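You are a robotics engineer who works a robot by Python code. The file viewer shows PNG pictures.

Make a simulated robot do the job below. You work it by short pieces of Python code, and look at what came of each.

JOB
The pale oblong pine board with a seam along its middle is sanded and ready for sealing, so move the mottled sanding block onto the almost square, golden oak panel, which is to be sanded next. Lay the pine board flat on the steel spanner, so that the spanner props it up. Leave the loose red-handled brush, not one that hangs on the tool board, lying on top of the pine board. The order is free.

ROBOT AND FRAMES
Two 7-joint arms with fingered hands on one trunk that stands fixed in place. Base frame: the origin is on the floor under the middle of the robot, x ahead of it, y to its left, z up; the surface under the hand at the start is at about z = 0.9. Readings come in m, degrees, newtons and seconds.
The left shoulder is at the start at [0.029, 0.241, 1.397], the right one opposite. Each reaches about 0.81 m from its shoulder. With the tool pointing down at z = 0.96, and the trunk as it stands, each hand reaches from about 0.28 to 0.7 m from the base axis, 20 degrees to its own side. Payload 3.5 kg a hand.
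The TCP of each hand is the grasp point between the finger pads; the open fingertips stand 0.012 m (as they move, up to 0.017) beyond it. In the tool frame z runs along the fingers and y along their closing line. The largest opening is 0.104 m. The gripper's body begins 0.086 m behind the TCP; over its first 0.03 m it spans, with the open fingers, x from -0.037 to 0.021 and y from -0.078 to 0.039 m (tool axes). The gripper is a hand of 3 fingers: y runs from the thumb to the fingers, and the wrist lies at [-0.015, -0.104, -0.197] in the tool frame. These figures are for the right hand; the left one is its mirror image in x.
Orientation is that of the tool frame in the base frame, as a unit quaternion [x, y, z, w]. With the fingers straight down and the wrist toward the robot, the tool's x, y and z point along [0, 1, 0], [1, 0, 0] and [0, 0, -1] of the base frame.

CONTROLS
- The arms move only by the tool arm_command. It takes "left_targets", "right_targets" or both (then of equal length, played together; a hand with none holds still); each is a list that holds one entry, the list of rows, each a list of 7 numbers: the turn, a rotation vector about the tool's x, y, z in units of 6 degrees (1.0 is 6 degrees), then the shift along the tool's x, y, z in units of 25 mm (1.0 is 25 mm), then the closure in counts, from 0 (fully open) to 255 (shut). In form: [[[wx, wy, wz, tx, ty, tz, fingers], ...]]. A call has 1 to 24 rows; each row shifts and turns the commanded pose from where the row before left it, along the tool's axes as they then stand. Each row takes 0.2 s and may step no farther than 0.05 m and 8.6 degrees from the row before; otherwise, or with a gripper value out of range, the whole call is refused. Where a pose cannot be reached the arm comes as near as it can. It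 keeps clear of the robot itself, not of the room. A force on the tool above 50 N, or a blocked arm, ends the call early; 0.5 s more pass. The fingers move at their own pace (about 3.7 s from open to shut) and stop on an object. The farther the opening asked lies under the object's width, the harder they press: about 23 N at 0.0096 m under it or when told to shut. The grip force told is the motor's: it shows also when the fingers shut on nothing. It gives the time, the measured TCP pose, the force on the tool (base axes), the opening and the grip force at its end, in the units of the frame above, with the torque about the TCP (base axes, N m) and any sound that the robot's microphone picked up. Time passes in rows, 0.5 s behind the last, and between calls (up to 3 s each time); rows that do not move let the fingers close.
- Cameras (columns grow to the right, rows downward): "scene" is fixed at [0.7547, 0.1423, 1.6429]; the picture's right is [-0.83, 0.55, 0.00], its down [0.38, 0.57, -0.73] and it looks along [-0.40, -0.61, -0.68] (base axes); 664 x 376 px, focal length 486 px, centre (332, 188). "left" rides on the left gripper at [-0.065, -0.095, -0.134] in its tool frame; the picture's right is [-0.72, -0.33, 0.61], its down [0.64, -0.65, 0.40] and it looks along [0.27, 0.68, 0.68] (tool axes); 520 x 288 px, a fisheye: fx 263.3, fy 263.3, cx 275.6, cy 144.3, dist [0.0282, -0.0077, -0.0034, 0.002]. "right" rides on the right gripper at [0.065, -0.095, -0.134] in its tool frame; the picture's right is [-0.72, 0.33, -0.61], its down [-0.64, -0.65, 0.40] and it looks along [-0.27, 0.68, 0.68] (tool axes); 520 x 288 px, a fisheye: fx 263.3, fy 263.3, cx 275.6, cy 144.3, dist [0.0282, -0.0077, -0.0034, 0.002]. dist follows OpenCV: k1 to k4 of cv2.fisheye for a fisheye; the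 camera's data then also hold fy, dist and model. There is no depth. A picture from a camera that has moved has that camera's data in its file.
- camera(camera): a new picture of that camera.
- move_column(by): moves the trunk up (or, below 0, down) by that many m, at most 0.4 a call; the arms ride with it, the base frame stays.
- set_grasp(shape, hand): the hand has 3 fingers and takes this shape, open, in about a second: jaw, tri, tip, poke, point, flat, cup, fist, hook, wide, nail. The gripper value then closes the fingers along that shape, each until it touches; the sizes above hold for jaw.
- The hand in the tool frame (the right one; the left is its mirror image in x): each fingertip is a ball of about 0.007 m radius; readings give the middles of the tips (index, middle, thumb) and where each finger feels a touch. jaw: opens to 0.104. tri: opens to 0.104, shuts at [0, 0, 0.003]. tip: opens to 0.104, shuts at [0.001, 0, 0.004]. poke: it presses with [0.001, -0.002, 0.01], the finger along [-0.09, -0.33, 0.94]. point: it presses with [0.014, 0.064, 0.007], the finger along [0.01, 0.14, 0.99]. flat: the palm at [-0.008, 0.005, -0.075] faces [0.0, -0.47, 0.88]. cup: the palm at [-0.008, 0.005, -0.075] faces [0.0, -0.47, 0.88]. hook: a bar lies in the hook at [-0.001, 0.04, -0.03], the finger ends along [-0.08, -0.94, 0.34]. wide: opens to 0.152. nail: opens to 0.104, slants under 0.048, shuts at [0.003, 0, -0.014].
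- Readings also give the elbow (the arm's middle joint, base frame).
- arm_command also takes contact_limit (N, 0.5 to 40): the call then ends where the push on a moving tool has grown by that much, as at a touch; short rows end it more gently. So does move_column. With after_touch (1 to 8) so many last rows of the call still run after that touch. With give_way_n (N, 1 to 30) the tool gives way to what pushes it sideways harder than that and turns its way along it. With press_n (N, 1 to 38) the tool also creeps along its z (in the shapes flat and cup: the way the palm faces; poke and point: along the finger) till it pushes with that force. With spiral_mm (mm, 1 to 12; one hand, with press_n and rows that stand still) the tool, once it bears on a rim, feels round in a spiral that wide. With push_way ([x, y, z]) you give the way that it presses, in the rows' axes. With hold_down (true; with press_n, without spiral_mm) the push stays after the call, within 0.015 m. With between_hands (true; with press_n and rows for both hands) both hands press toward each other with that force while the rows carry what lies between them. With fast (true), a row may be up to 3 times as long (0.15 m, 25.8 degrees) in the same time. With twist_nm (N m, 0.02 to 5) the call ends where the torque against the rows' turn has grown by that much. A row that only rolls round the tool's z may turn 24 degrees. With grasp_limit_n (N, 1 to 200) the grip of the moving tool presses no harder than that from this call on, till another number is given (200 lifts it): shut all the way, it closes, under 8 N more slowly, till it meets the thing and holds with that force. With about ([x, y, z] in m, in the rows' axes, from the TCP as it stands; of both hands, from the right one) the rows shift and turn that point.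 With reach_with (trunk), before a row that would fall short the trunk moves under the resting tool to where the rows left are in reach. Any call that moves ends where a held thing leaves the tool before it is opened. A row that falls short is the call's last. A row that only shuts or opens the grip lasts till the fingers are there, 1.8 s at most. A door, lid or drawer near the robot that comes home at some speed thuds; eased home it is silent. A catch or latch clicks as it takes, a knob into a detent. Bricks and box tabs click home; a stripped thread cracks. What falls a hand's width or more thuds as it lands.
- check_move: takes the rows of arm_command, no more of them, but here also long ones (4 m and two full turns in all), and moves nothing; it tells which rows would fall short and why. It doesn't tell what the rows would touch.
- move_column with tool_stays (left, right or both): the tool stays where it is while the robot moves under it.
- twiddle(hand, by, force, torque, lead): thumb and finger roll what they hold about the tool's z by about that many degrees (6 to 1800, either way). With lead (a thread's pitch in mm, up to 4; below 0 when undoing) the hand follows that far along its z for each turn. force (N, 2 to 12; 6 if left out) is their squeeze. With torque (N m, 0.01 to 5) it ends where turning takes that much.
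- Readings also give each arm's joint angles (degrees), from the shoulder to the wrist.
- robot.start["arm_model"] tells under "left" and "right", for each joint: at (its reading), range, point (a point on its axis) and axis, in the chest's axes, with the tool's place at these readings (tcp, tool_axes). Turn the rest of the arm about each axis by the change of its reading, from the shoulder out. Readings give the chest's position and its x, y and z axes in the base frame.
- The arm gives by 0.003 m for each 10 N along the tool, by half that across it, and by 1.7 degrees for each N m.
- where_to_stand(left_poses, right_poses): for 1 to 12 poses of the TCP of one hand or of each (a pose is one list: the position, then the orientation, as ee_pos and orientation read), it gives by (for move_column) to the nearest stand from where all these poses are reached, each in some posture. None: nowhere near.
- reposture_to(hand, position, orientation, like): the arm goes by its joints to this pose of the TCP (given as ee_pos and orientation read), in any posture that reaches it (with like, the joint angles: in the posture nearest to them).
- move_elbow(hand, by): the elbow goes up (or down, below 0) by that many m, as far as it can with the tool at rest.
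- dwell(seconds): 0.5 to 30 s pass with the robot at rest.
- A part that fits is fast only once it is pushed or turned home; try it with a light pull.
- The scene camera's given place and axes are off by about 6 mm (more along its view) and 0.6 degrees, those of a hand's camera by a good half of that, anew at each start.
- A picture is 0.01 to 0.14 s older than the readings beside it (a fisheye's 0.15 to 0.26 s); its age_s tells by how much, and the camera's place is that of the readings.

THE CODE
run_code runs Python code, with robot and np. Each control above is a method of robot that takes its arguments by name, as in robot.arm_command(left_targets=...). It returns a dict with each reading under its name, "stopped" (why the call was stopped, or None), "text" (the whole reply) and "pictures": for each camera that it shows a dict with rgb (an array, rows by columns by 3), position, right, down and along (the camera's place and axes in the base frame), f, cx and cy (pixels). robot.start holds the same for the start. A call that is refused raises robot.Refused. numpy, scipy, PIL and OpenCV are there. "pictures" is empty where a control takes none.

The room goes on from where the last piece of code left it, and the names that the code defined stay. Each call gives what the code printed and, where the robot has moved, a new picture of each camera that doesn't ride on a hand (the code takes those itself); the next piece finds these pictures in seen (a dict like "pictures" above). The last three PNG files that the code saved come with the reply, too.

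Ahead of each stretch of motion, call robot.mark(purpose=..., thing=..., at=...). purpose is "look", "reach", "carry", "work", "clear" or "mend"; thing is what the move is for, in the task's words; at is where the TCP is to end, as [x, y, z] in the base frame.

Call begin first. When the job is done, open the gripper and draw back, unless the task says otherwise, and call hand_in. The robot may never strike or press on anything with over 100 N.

Request:
begin()

```text
The code runs in /workdir/runs/start0.
t: 0.0
left_ee_pos: [0.4042, -0.0724, 1.1472]
left_orientation: [0.707, 0.707, 0.0, -0.001]
left_force: [0.0, -0.4, 0.1]
left_torque: [0.01, 0.0, 0.02]
left_grip_width: 0.1035
left_finger_force: 0.1
left_shape: jaw
left_fingertips: [[-0.0059, 0.0578, 0.003], [0.0118, 0.0597, 0.0039], [-0.0004, -0.0587, 0.0017]]
left_joint angles: [43.4, -9.3, -57.4, 103.3, -0.9, -113.8, 57.5]
left_elbow: [0.2379, 0.1685, 1.1909]
right_ee_pos: [0.3112, -0.3835, 1.1504]
right_orientation: [0.706, 0.708, 0.0, 0.0]
right_force: [-0.6, 0.1, -0.2]
right_torque: [-0.05, 0.01, -0.05]
right_grip_width: 0.1035
right_finger_force: 0.0
right_shape: jaw
right_fingertips: [[0.0062, 0.0588, 0.0038], [-0.011, 0.0598, 0.0035], [0.0003, -0.0589, 0.0015]]
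right_joint angles: [-36.7, 59.3, 39.8, 142.1, 54.9, -74.6, 29.6]
right_elbow: [-0.0395, -0.5077, 1.2752]
trunk travel left (down, up): [-0.492, 0.262]
chest position: [0.0084, -0.0003, 1.3984]
chest axes: [[0.9997, 0.0, -0.0249], [0.0, 1.0, 0.0], [0.0249, 0.0, 0.9997]]
at 0 s; pictures: scene
```

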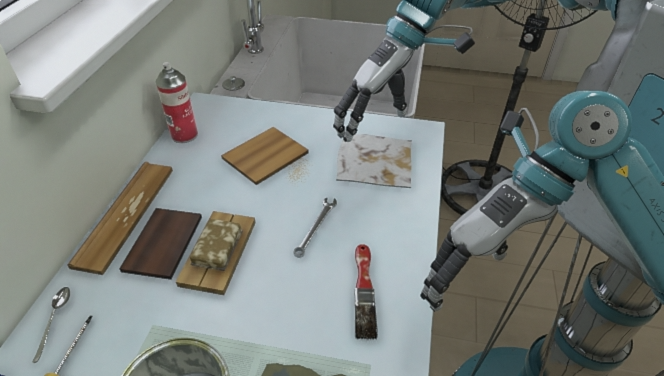

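```python
from PIL import Image
import cv2
print(robot.start.keys())
print(robot.start['arm_model'])
pics={}
for c in ['scene','left','right']:
    r=robot.camera(camera=c)
    p=r['pictures'][c]; pics[c]=p
    print({k:v for k,v in p.items() if k!='rgb'})
    im=Image.fromarray(p['rgb']); im=im.resize((im.width*3,im.height*3) if c!='scene' else (im.width*2,im.height*2),Image.LANCZOS); im.save(c+'.png')
```

```text
dict_keys(['stopped', 'text', 't', 'left_ee_pos', 'left_orientation', 'left_force', 'left_torque', 'left_grip_width', 'left_finger_force', 'left_shape', 'left_fingertips', 'left_joint angles', 'left_elbow', 'right_ee_pos', 'right_orientation', 'right_force', 'right_torque', 'right_grip_width', 'right_finger_force', 'right_shape', 'right_fingertips', 'right_joint angles', 'right_elbow', 'trunk travel left (down, up)', 'chest position', 'chest axes', 'pictures', 'arm_model'])
{'left': {'at': [43.39, -9.3, -57.39, 103.31, -0.88, -113.83, 57.53], 'range': [[-66.0, 170.0], [-23.0, 147.0], [-147.0, 147.0], [2.0, 144.0], [-164.0, 164.0], [-115.0, 115.0], [-172.0, 172.0]], 'point': [[0.02, 0.1735, 0.0], [0.02, 0.2405, 0.0], [0.0813, 0.2259, -0.0649], [0.233, 0.1679, -0.2028], [0.2659, 0.0891, -0.1644], [0.2912, -0.057, -0.0467], [0.3254, -0.057, -0.0898]], 'axis': [[0.0, -1.0, 0.0], [0.7267, 0.0, 0.6869], [-0.6779, 0.1616, 0.7172], [-0.672, -0.5318, -0.5154], [-0.134, 0.7718, -0.6216], [-0.6607, -0.5371, -0.5244], [-0.6215, -0.0004, 0.7834]], 'slides': [False, False, False, False, False, False, False], 'tcp': [0.4006, -0.072, -0.2413], 'tool_axes': [[-0.0005, 1.0, 0.0001], [0.9997, 0.0005, 0.0249], [0.0249, 0.0001, -0.9997]]}, 'right': {'at': [-36.72, 59.28, 39.8, 142.13, 54.87, -74.58, 29.63], 'range': [[-66.0, 170.0], [-23.0, 147.0], [-147.0, 147.0], [2.0, 144.0],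 [-164.0, 164.0], [-115.0, 115.0], [-172.0, 172.0]], 'point': [[0.02, -0.1735, 0.0], [0.02, -0.2405, 0.0], [-0.0076, -0.3183, -0.0371], [-0.045, -0.5092, -0.124], [0.0442, -0.4892, -0.1039], [0.1997, -0.3987, -0.0448], [0.2338, -0.3987, -0.0879]], 'axis': [[0.0, -1.0, 0.0], [-0.8016, 0.0, 0.5979], [-0.3054, -0.8597, -0.4095], [-0.1183, -0.3925, 0.9121], [0.8211, 0.4779, 0.3121], [0.3886, -0.8686, 0.3076], [0.6214, 0.0005, -0.7835]], 'slides': [False, False, False, False, False, False, False], 'tcp': [0.3089, -0.3836, -0.2394], 'tool_axes': [[-0.0014, 1.0, -0.0004], [0.9997, 0.0014, 0.0247], [0.0247, -0.0004, -0.9997]]}}
{'position': array([0.7547, 0.1423, 1.6429]), 'right': array([-0.8343,  0.5513,  0.    ]), 'down': array([ 0.3773,  0.5709, -0.7292]), 'along': array([-0.402 , -0.6084, -0.6843]), 'f': 486.0, 'cx': 332.0, 'cy': 188.0, 'age_s': 0.114}
{'position': array([ 0.3087, -0.1356,  1.2811]), 'right': array([-0.3255, -0.7195, -0.6135]), 'down': array([-0.6532,  0.6403, -0.4043]), 'along': array([ 0.6836,  0.2691, -0.6784]), 'f': 263.3, 'cx': 275.6, 'cy': 144.3, 'fy': 263.3, 'dist': array([ 0.0282, -0.0077, -0.0034,  0.002 ]), 'model': 'fisheye', 'age_s': 0.173}
{'position': array([ 0.2175, -0.3192,  1.2857]), 'right': array([ 0.3267, -0.7189,  0.6136]), 'down': array([-0.6516, -0.6416, -0.4046]), 'along': array([ 0.6845, -0.2677, -0.678 ]), 'f': 263.3, 'cx': 275.6, 'cy': 144.3, 'fy': 263.3, 'dist': array([ 0.0282, -0.0077, -0.0034,  0.002 ]), 'model': 'fisheye', 'age_s': 0.155}
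at 0 s; pictures: scene.png, left.png, right.png
```

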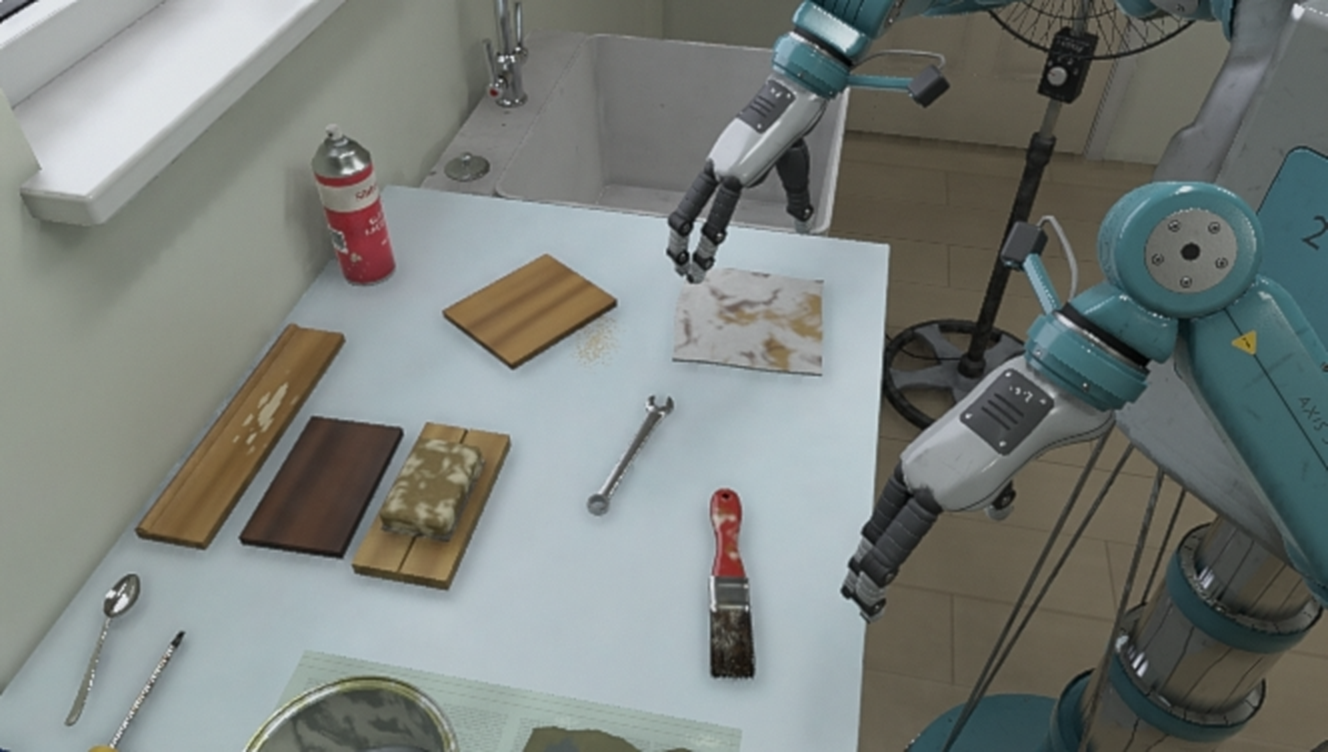

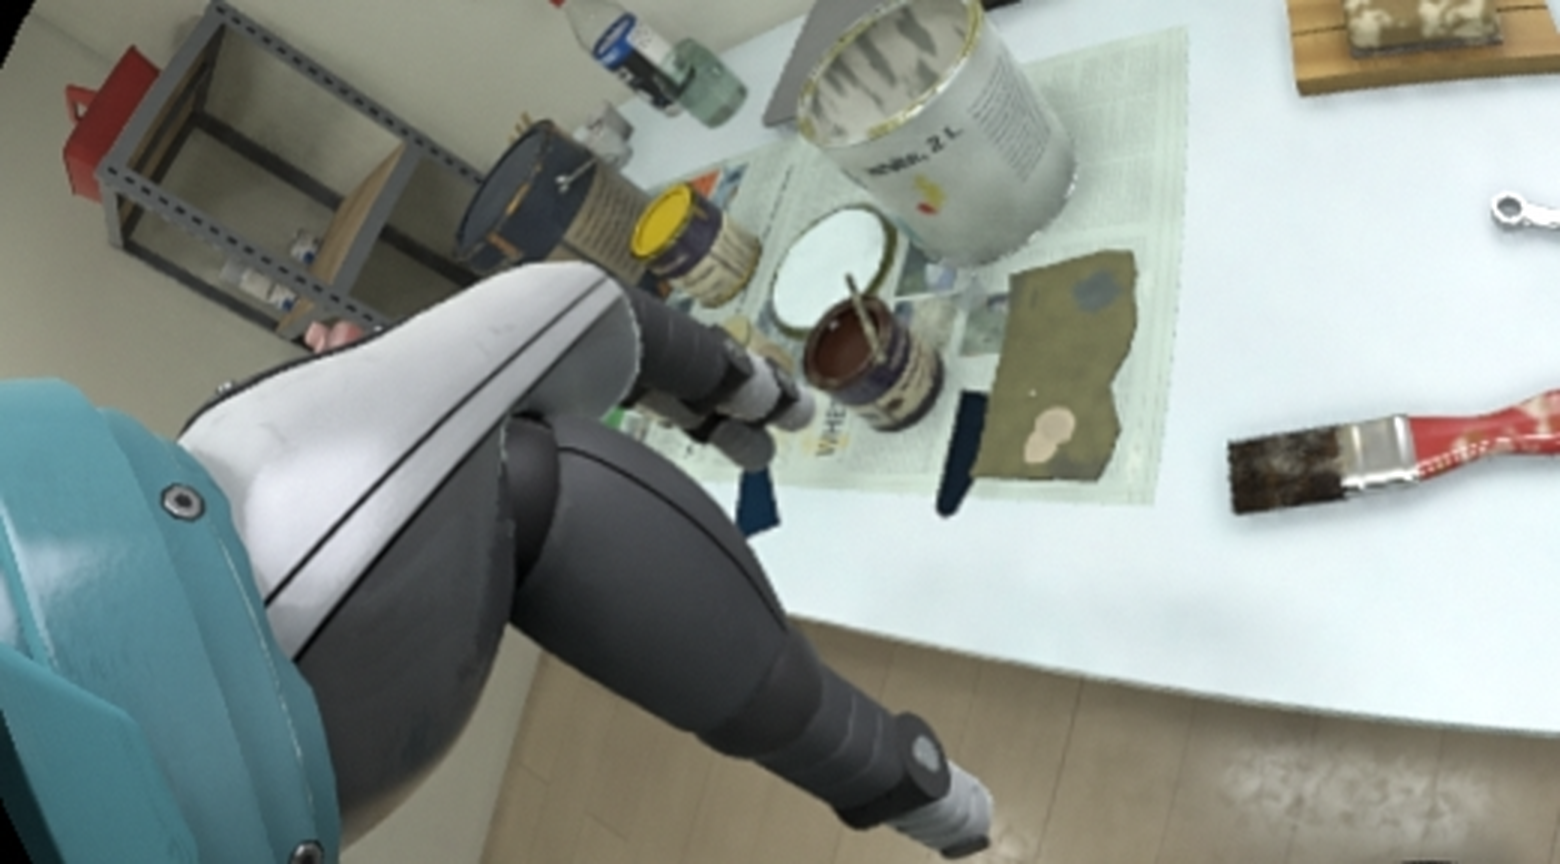

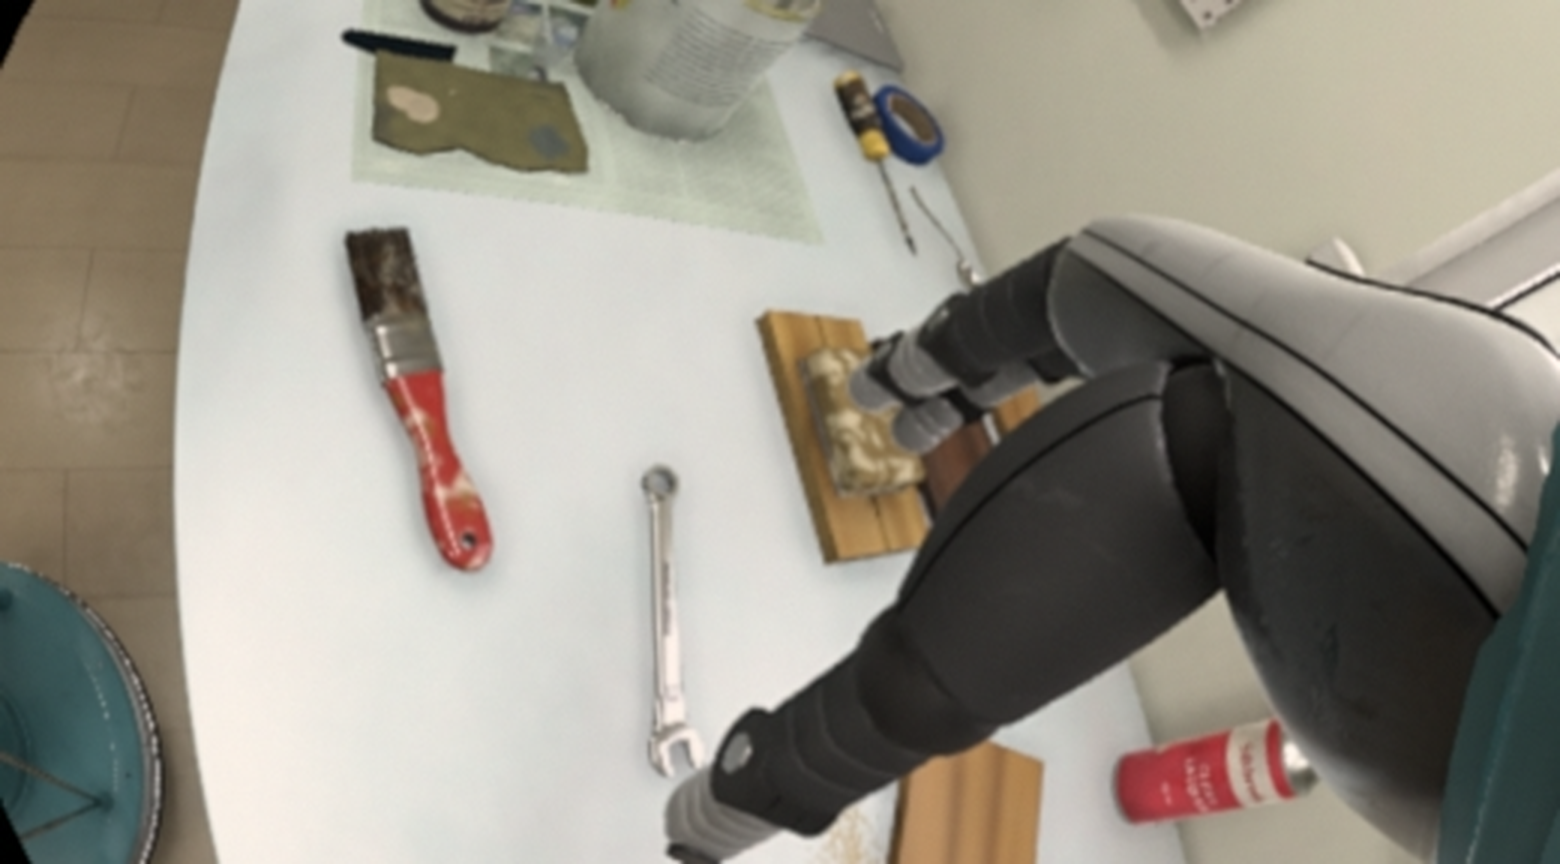

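```python
from scipy.spatial.transform import Rotation as Rot, Slerp
from scipy.optimize import least_squares
from PIL import ImageDraw
np.set_printoptions(precision=4,suppress=True,linewidth=150)
def camR(p):
    M=np.array([p['right'],p['down'],p['along']],float).T
    U,S,Vt=np.linalg.svd(M); return U@Vt
def ray(p,u,v):
    if p.get('model')=='fisheye':
        x=(u-p['cx'])/p['f']; y=(v-p['cy'])/p['fy']; td=np.hypot(x,y); k=p['dist']; th=td
        for i in range(20):
            th=td/(1+k[0]*th**2+k[1]*th**4+k[2]*th**6+k[3]*th**8)
        d=np.array([x/td*np.sin(th),y/td*np.sin(th),np.cos(th)])
    else:
        d=np.array([(u-p['cx'])/p['f'],(v-p['cy'])/p['f'],1.]); d/=np.linalg.norm(d)
    return camR(p)@d
def bp(p,u,v,z):
    d=ray(p,u,v); o=np.array(p['position']); return o+d*(z-o[2])/d[2]
def proj(p,P):
    P=np.atleast_2d(np.array(P,float)); c=(P-np.array(p['position']))@camR(p)
    if p.get('model')=='fisheye':
        r=np.hypot(c[:,0],c[:,1]); th=np.arctan2(r,c[:,2]); k=p['dist']
        td=th*(1+k[0]*th**2+k[1]*th**4+k[2]*th**6+k[3]*th**8)
        return np.stack([p['cx']+p['f']*td*c[:,0]/r,p['cy']+p['fy']*td*c[:,1]/r],1)
    return np.stack([p['cx']+p['f']*c[:,0]/c[:,2],p['cy']+p['f']*c[:,1]/c[:,2]],1)
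def tri(obs):
    A=np.zeros((3,3));b=np.zeros(3)
    for p,u,v in obs:
        d=ray(p,u,v);M=np.eye(3)-np.outer(d,d);A+=M;b+=M@np.array(p['position'])
    X=np.linalg.solve(A,b)
    return X,[ (proj(p,X)[0]-[u,v]).round(1) for p,u,v in obs]
def crop(p,box,s,name,pts=None,step=10):
    x0,y0,x1,y1=box
    im=Image.fromarray(p['rgb']).crop(box).resize(((x1-x0)*s,(y1-y0)*s),Image.BICUBIC)
    d=ImageDraw.Draw(im)
    for x in range((x0//step+1)*step,x1,step):
        X=(x-x0+.5)*s; d.line([X,0,X,8],fill='red'); d.text((X-8,9),str(x),fill='red')
    for y in range((y0//step+1)*step,y1,step):
        Y=(y-y0+.5)*s; d.line([0,Y,8,Y],fill='red'); d.text((10,Y-5),str(y),fill='red')
    for x in range((x0//step+1)*step,x1,step):
        for y in range((y0//step+1)*step,y1,step):
            X=(x-x0+.5)*s;Y=(y-y0+.5)*s; d.ellipse([X-1,Y-1,X+1,Y+1],fill='blue')
    if pts is not None:
        for u,v in pts:
            X=(u-x0+.5)*s;Y=(v-y0+.5)*s; d.ellipse([X-3,Y-3,X+3,Y+3],outline='lime')
    im.save(name); return im
def ortho(p,z,xr,yr,res=0.0005,name=None,grid=0.05):
    # picture: up = +x, left = +y
    xs=np.arange(xr[1],xr[0],-res); ys=np.arange(yr[1],yr[0],-res)
    X,Y=np.meshgrid(xs,ys,indexing='ij')
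    uv=proj(p,np.stack([X.ravel(),Y.ravel(),np.full(X.size,z)],1)).astype(np.float32)
    o=cv2.remap(p['rgb'],uv[:,0].reshape(X.shape),uv[:,1].reshape(X.shape),cv2.INTER_CUBIC)
    im=Image.fromarray(o); d=ImageDraw.Draw(im,'RGBA')
    for x in np.arange(np.ceil(xr[0]/grid)*grid,xr[1],grid):
        r=(xr[1]-x)/res; d.line([0,r,im.width,r],fill=(0,0,255,70)); d.text((2,r-11),'%.2f'%x,fill='blue')
    for y in np.arange(np.ceil(yr[0]/grid)*grid,yr[1],grid):
        c=(yr[1]-y)/res; d.line([c,0,c,im.height],fill=(0,0,255,70)); d.text((c+2,2),'%.2f'%y,fill='blue')
    if name: im.save(name)
    return im
P0=dict(pics)
crop(P0['scene'],(110,185,350,305),6,'a.png')
ortho(P0['scene'],0.9,(0.15,0.85),(-0.75,0.05),0.0006,'b.png')
ortho(P0['right'],0.9,(0.15,0.85),(-0.75,0.05),0.0006,'c.png')
```

```text
at 0 s; pictures: a.png, b.png, c.png
```

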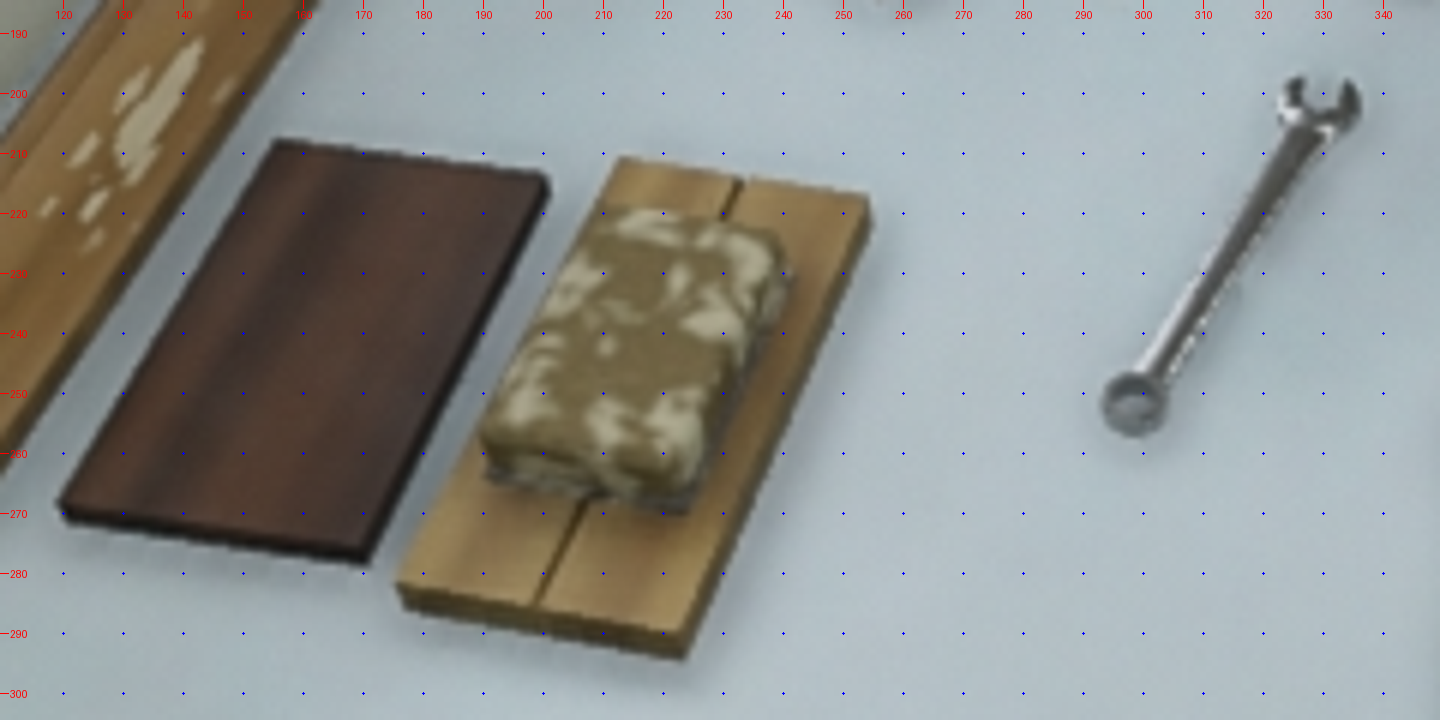

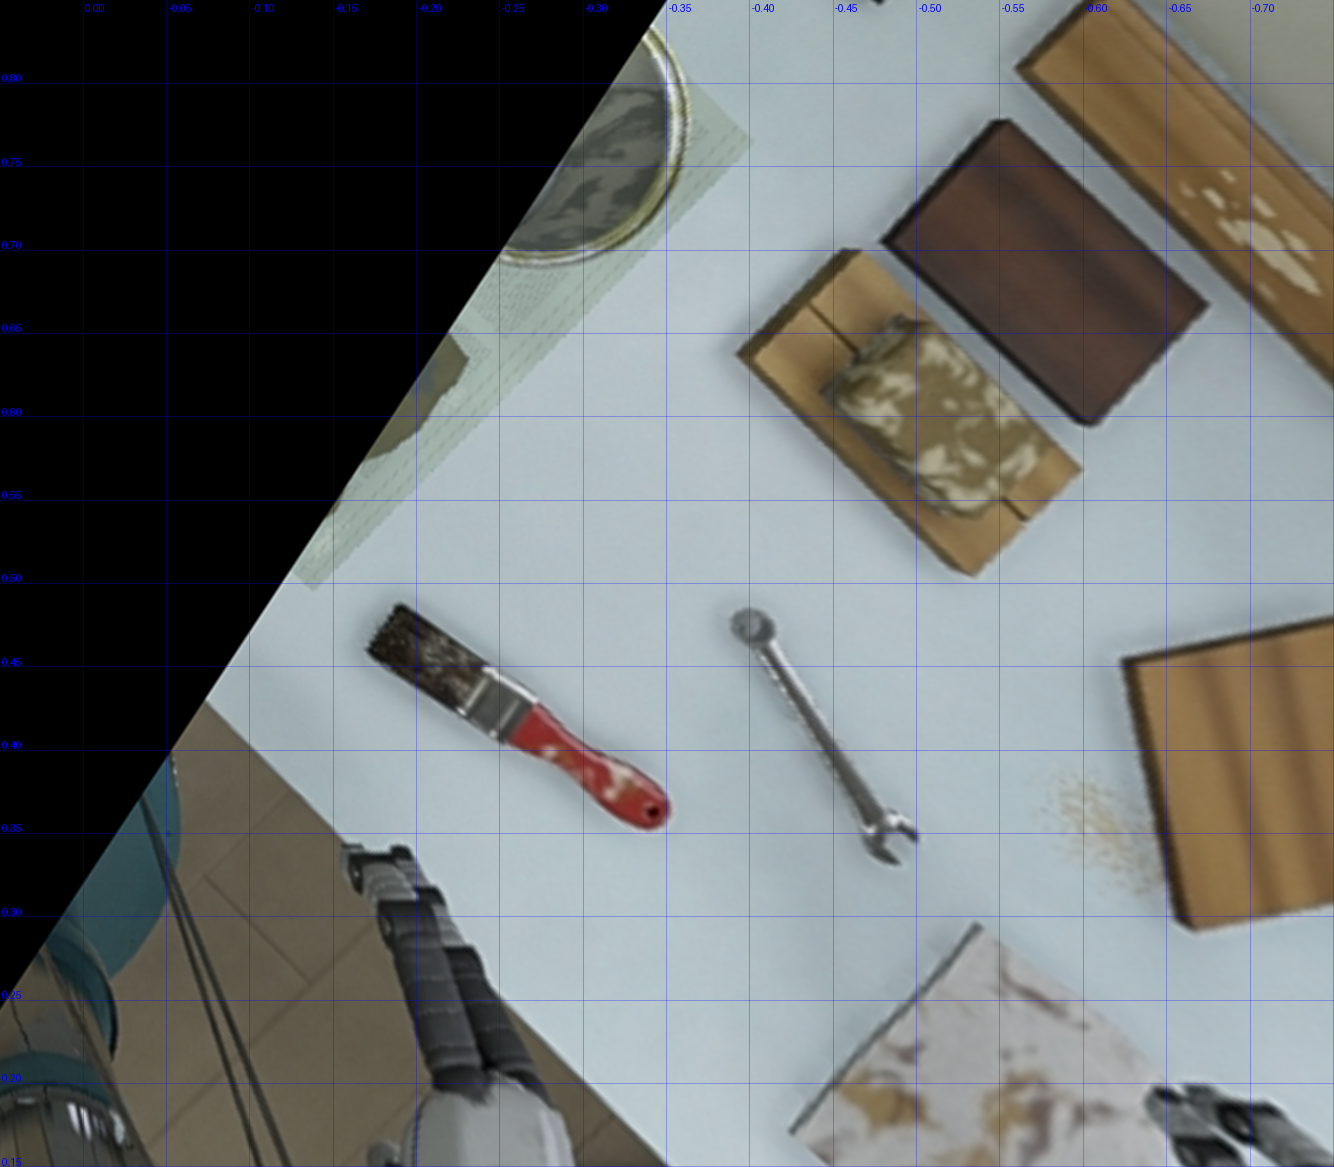

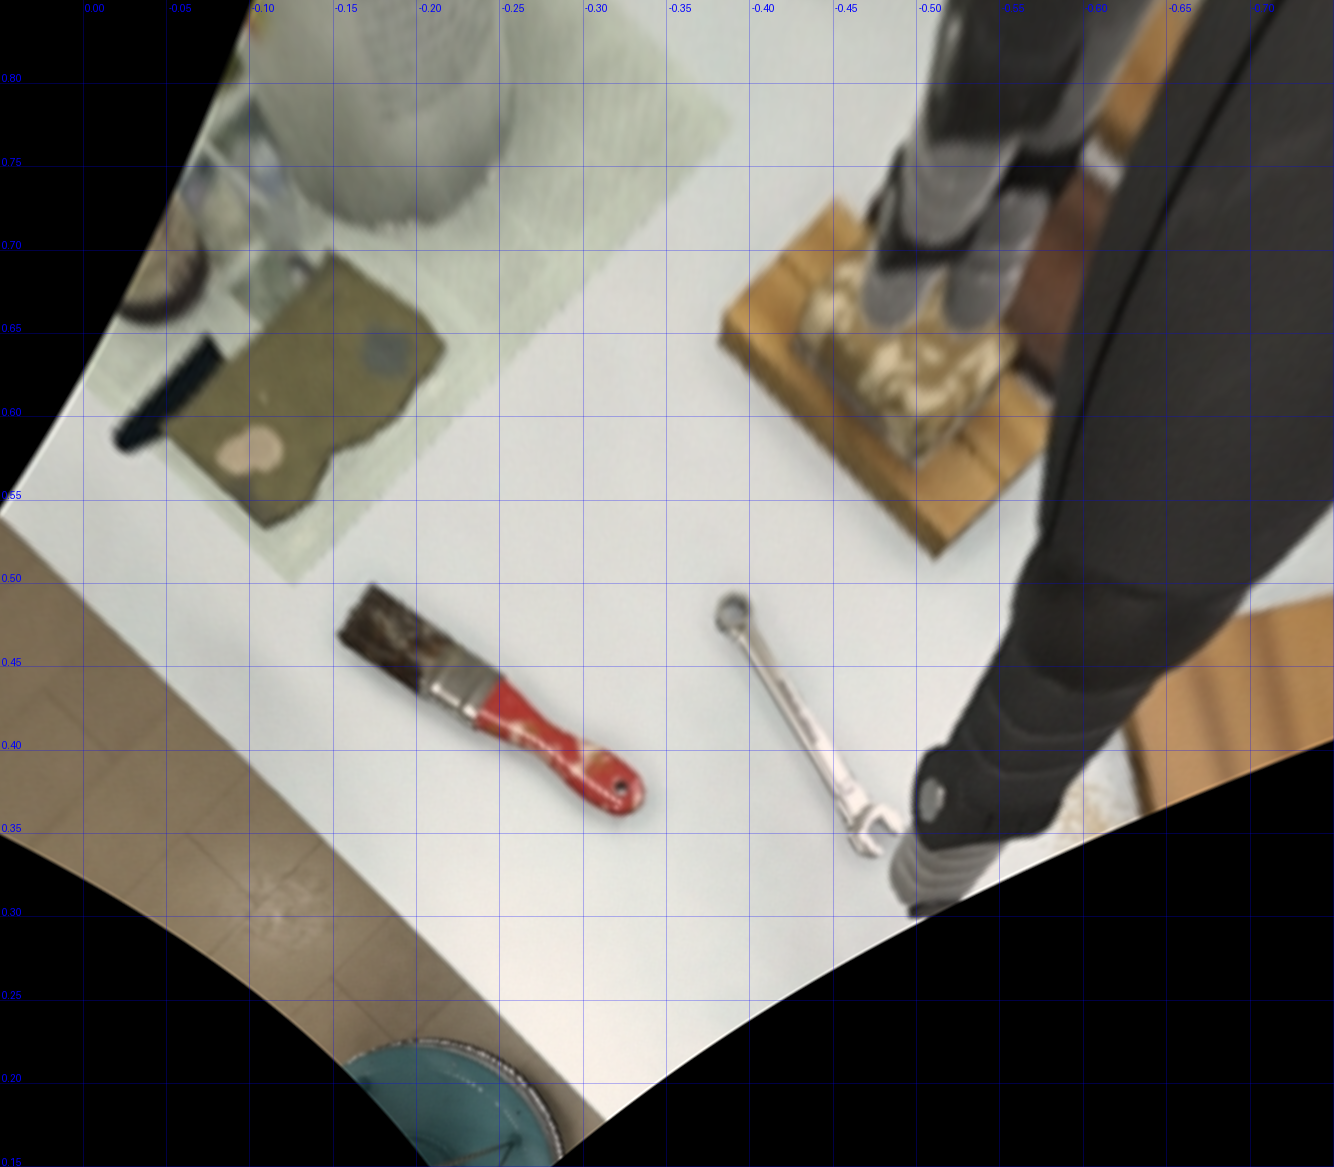

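```python
crop(P0['right'],(100,40,330,200),6,'a.png')
crop(P0['left'],(320,0,520,185),6,'b.png')
crop(P0['scene'],(280,230,460,376),7,'c.png')
```

```text
at 0 s; pictures: a.png, b.png, c.png
```

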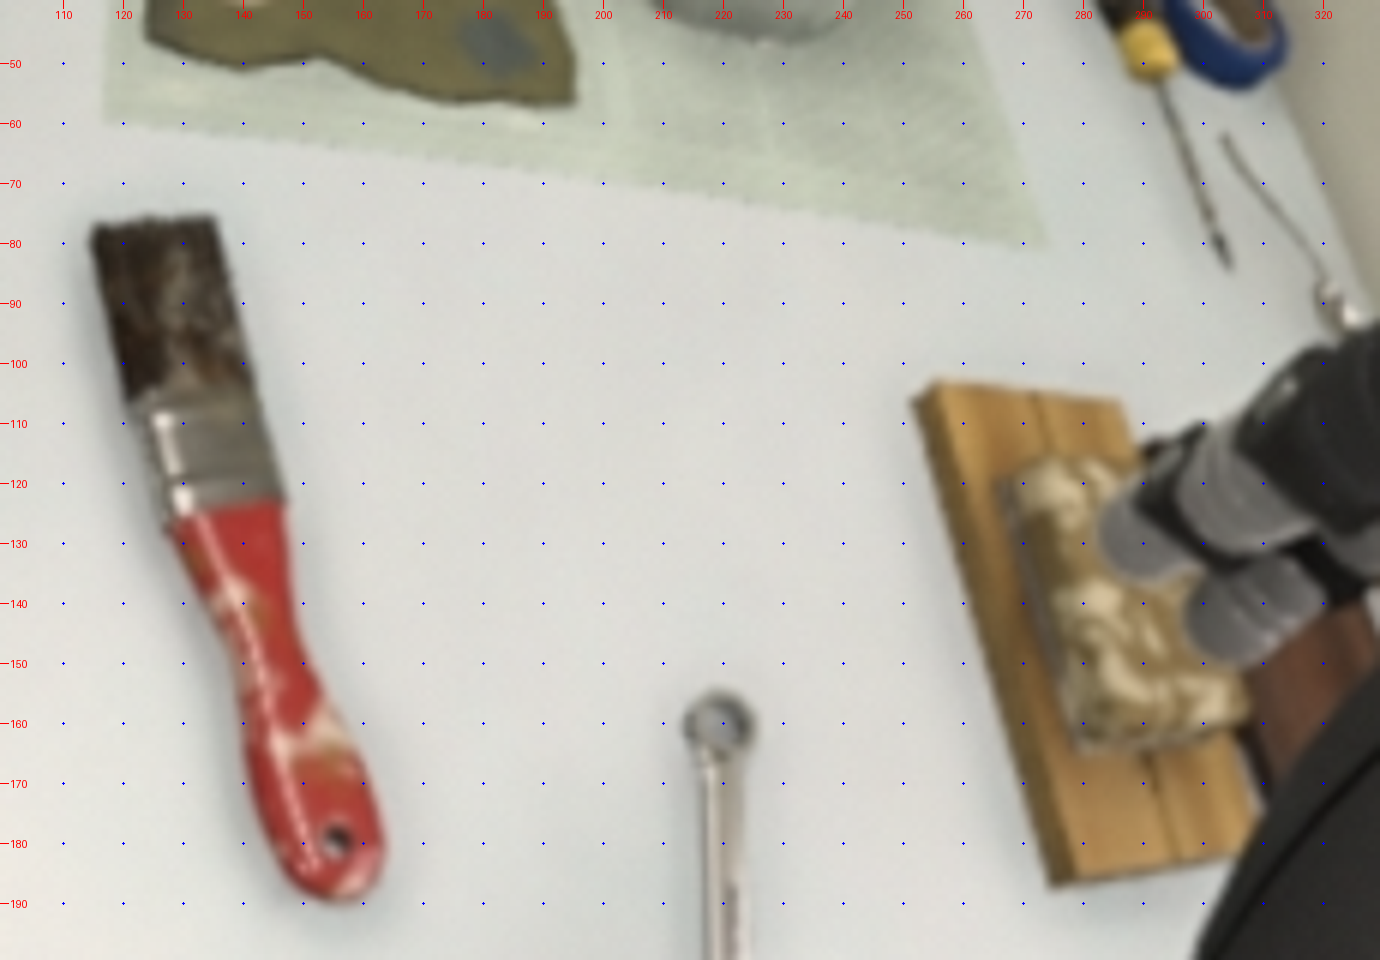

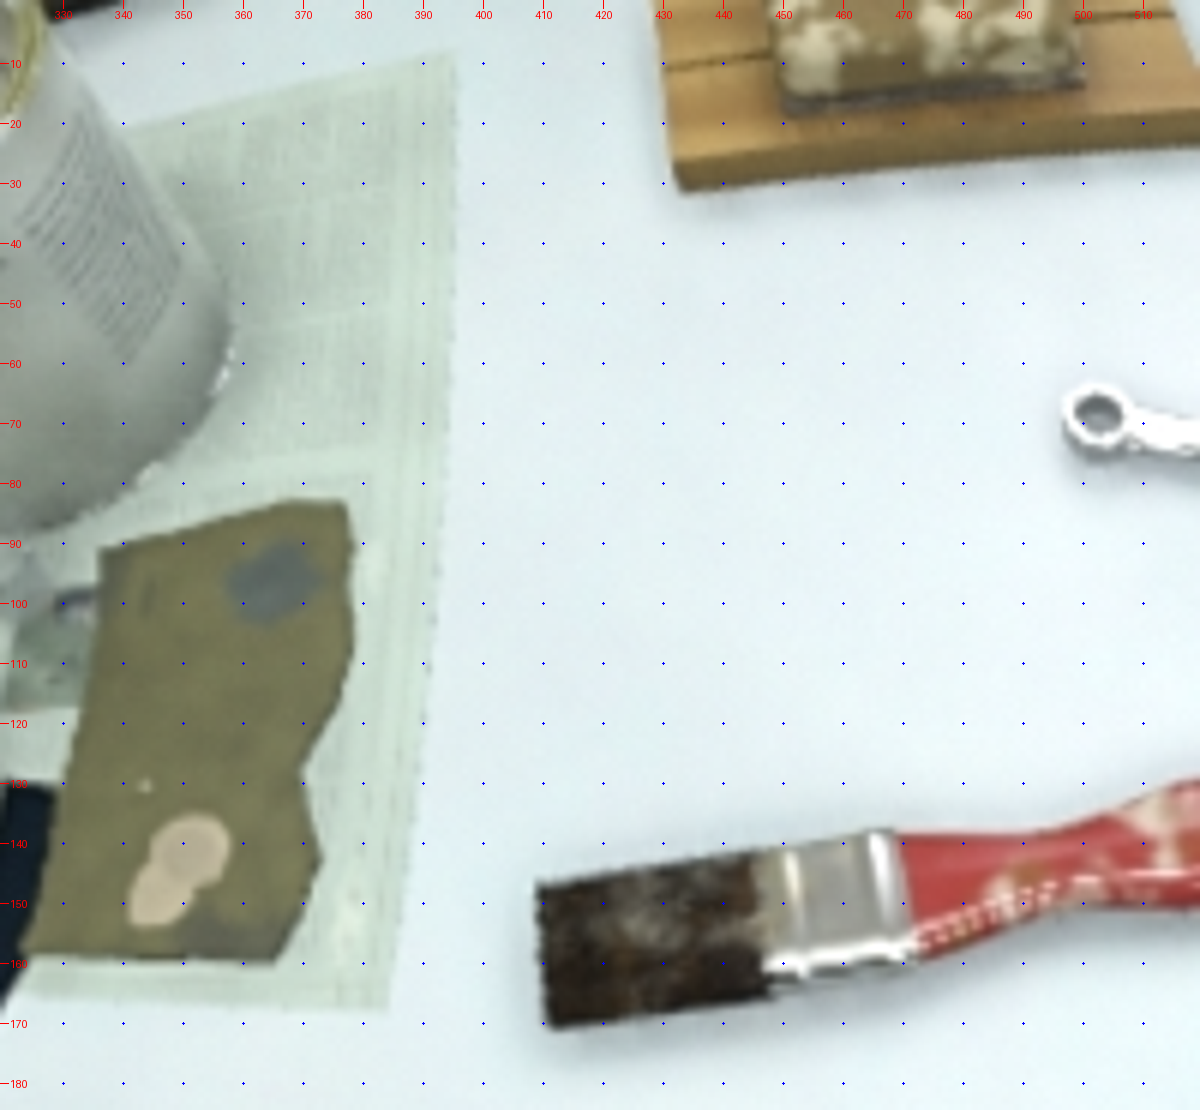

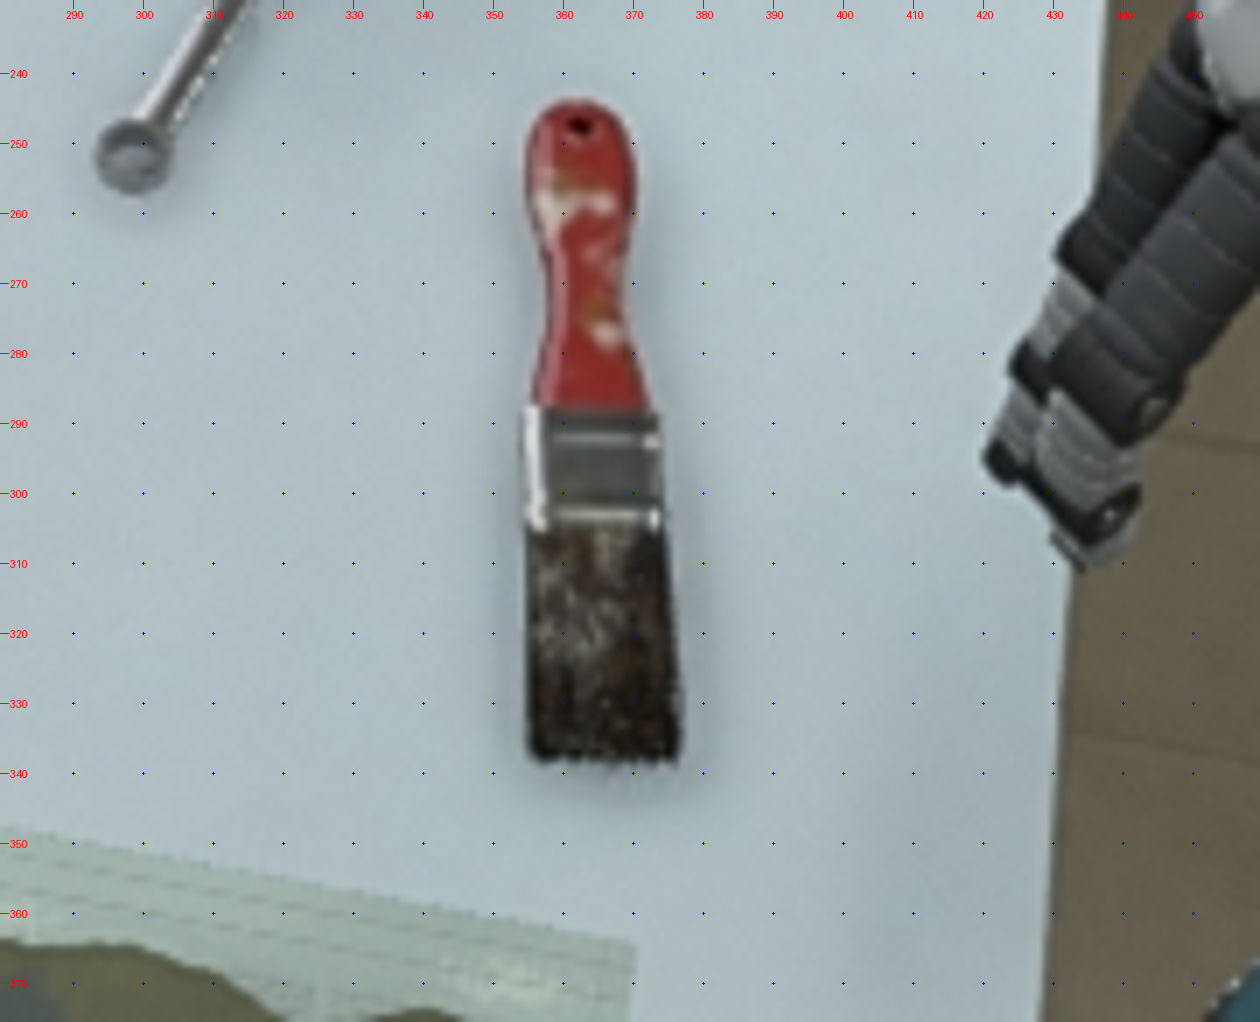

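```python
def tipsW(r,h):
    R=Rot.from_quat(r[h+'_orientation']); return np.array(r[h+'_ee_pos'])+R.apply(r[h+'_fingertips'])
crop(P0['scene'],(210,80,430,225),6,'a.png',pts=proj(P0['scene'],tipsW(robot.start,'right')))
crop(P0['scene'],(20,270,300,376),5,'b.png')
crop(P0['right'],(195,110,400,288),6,'c.png',pts=proj(P0['right'],tipsW(robot.start,'right')))
```

```text
at 0 s; pictures: a.png, b.png, c.png
```

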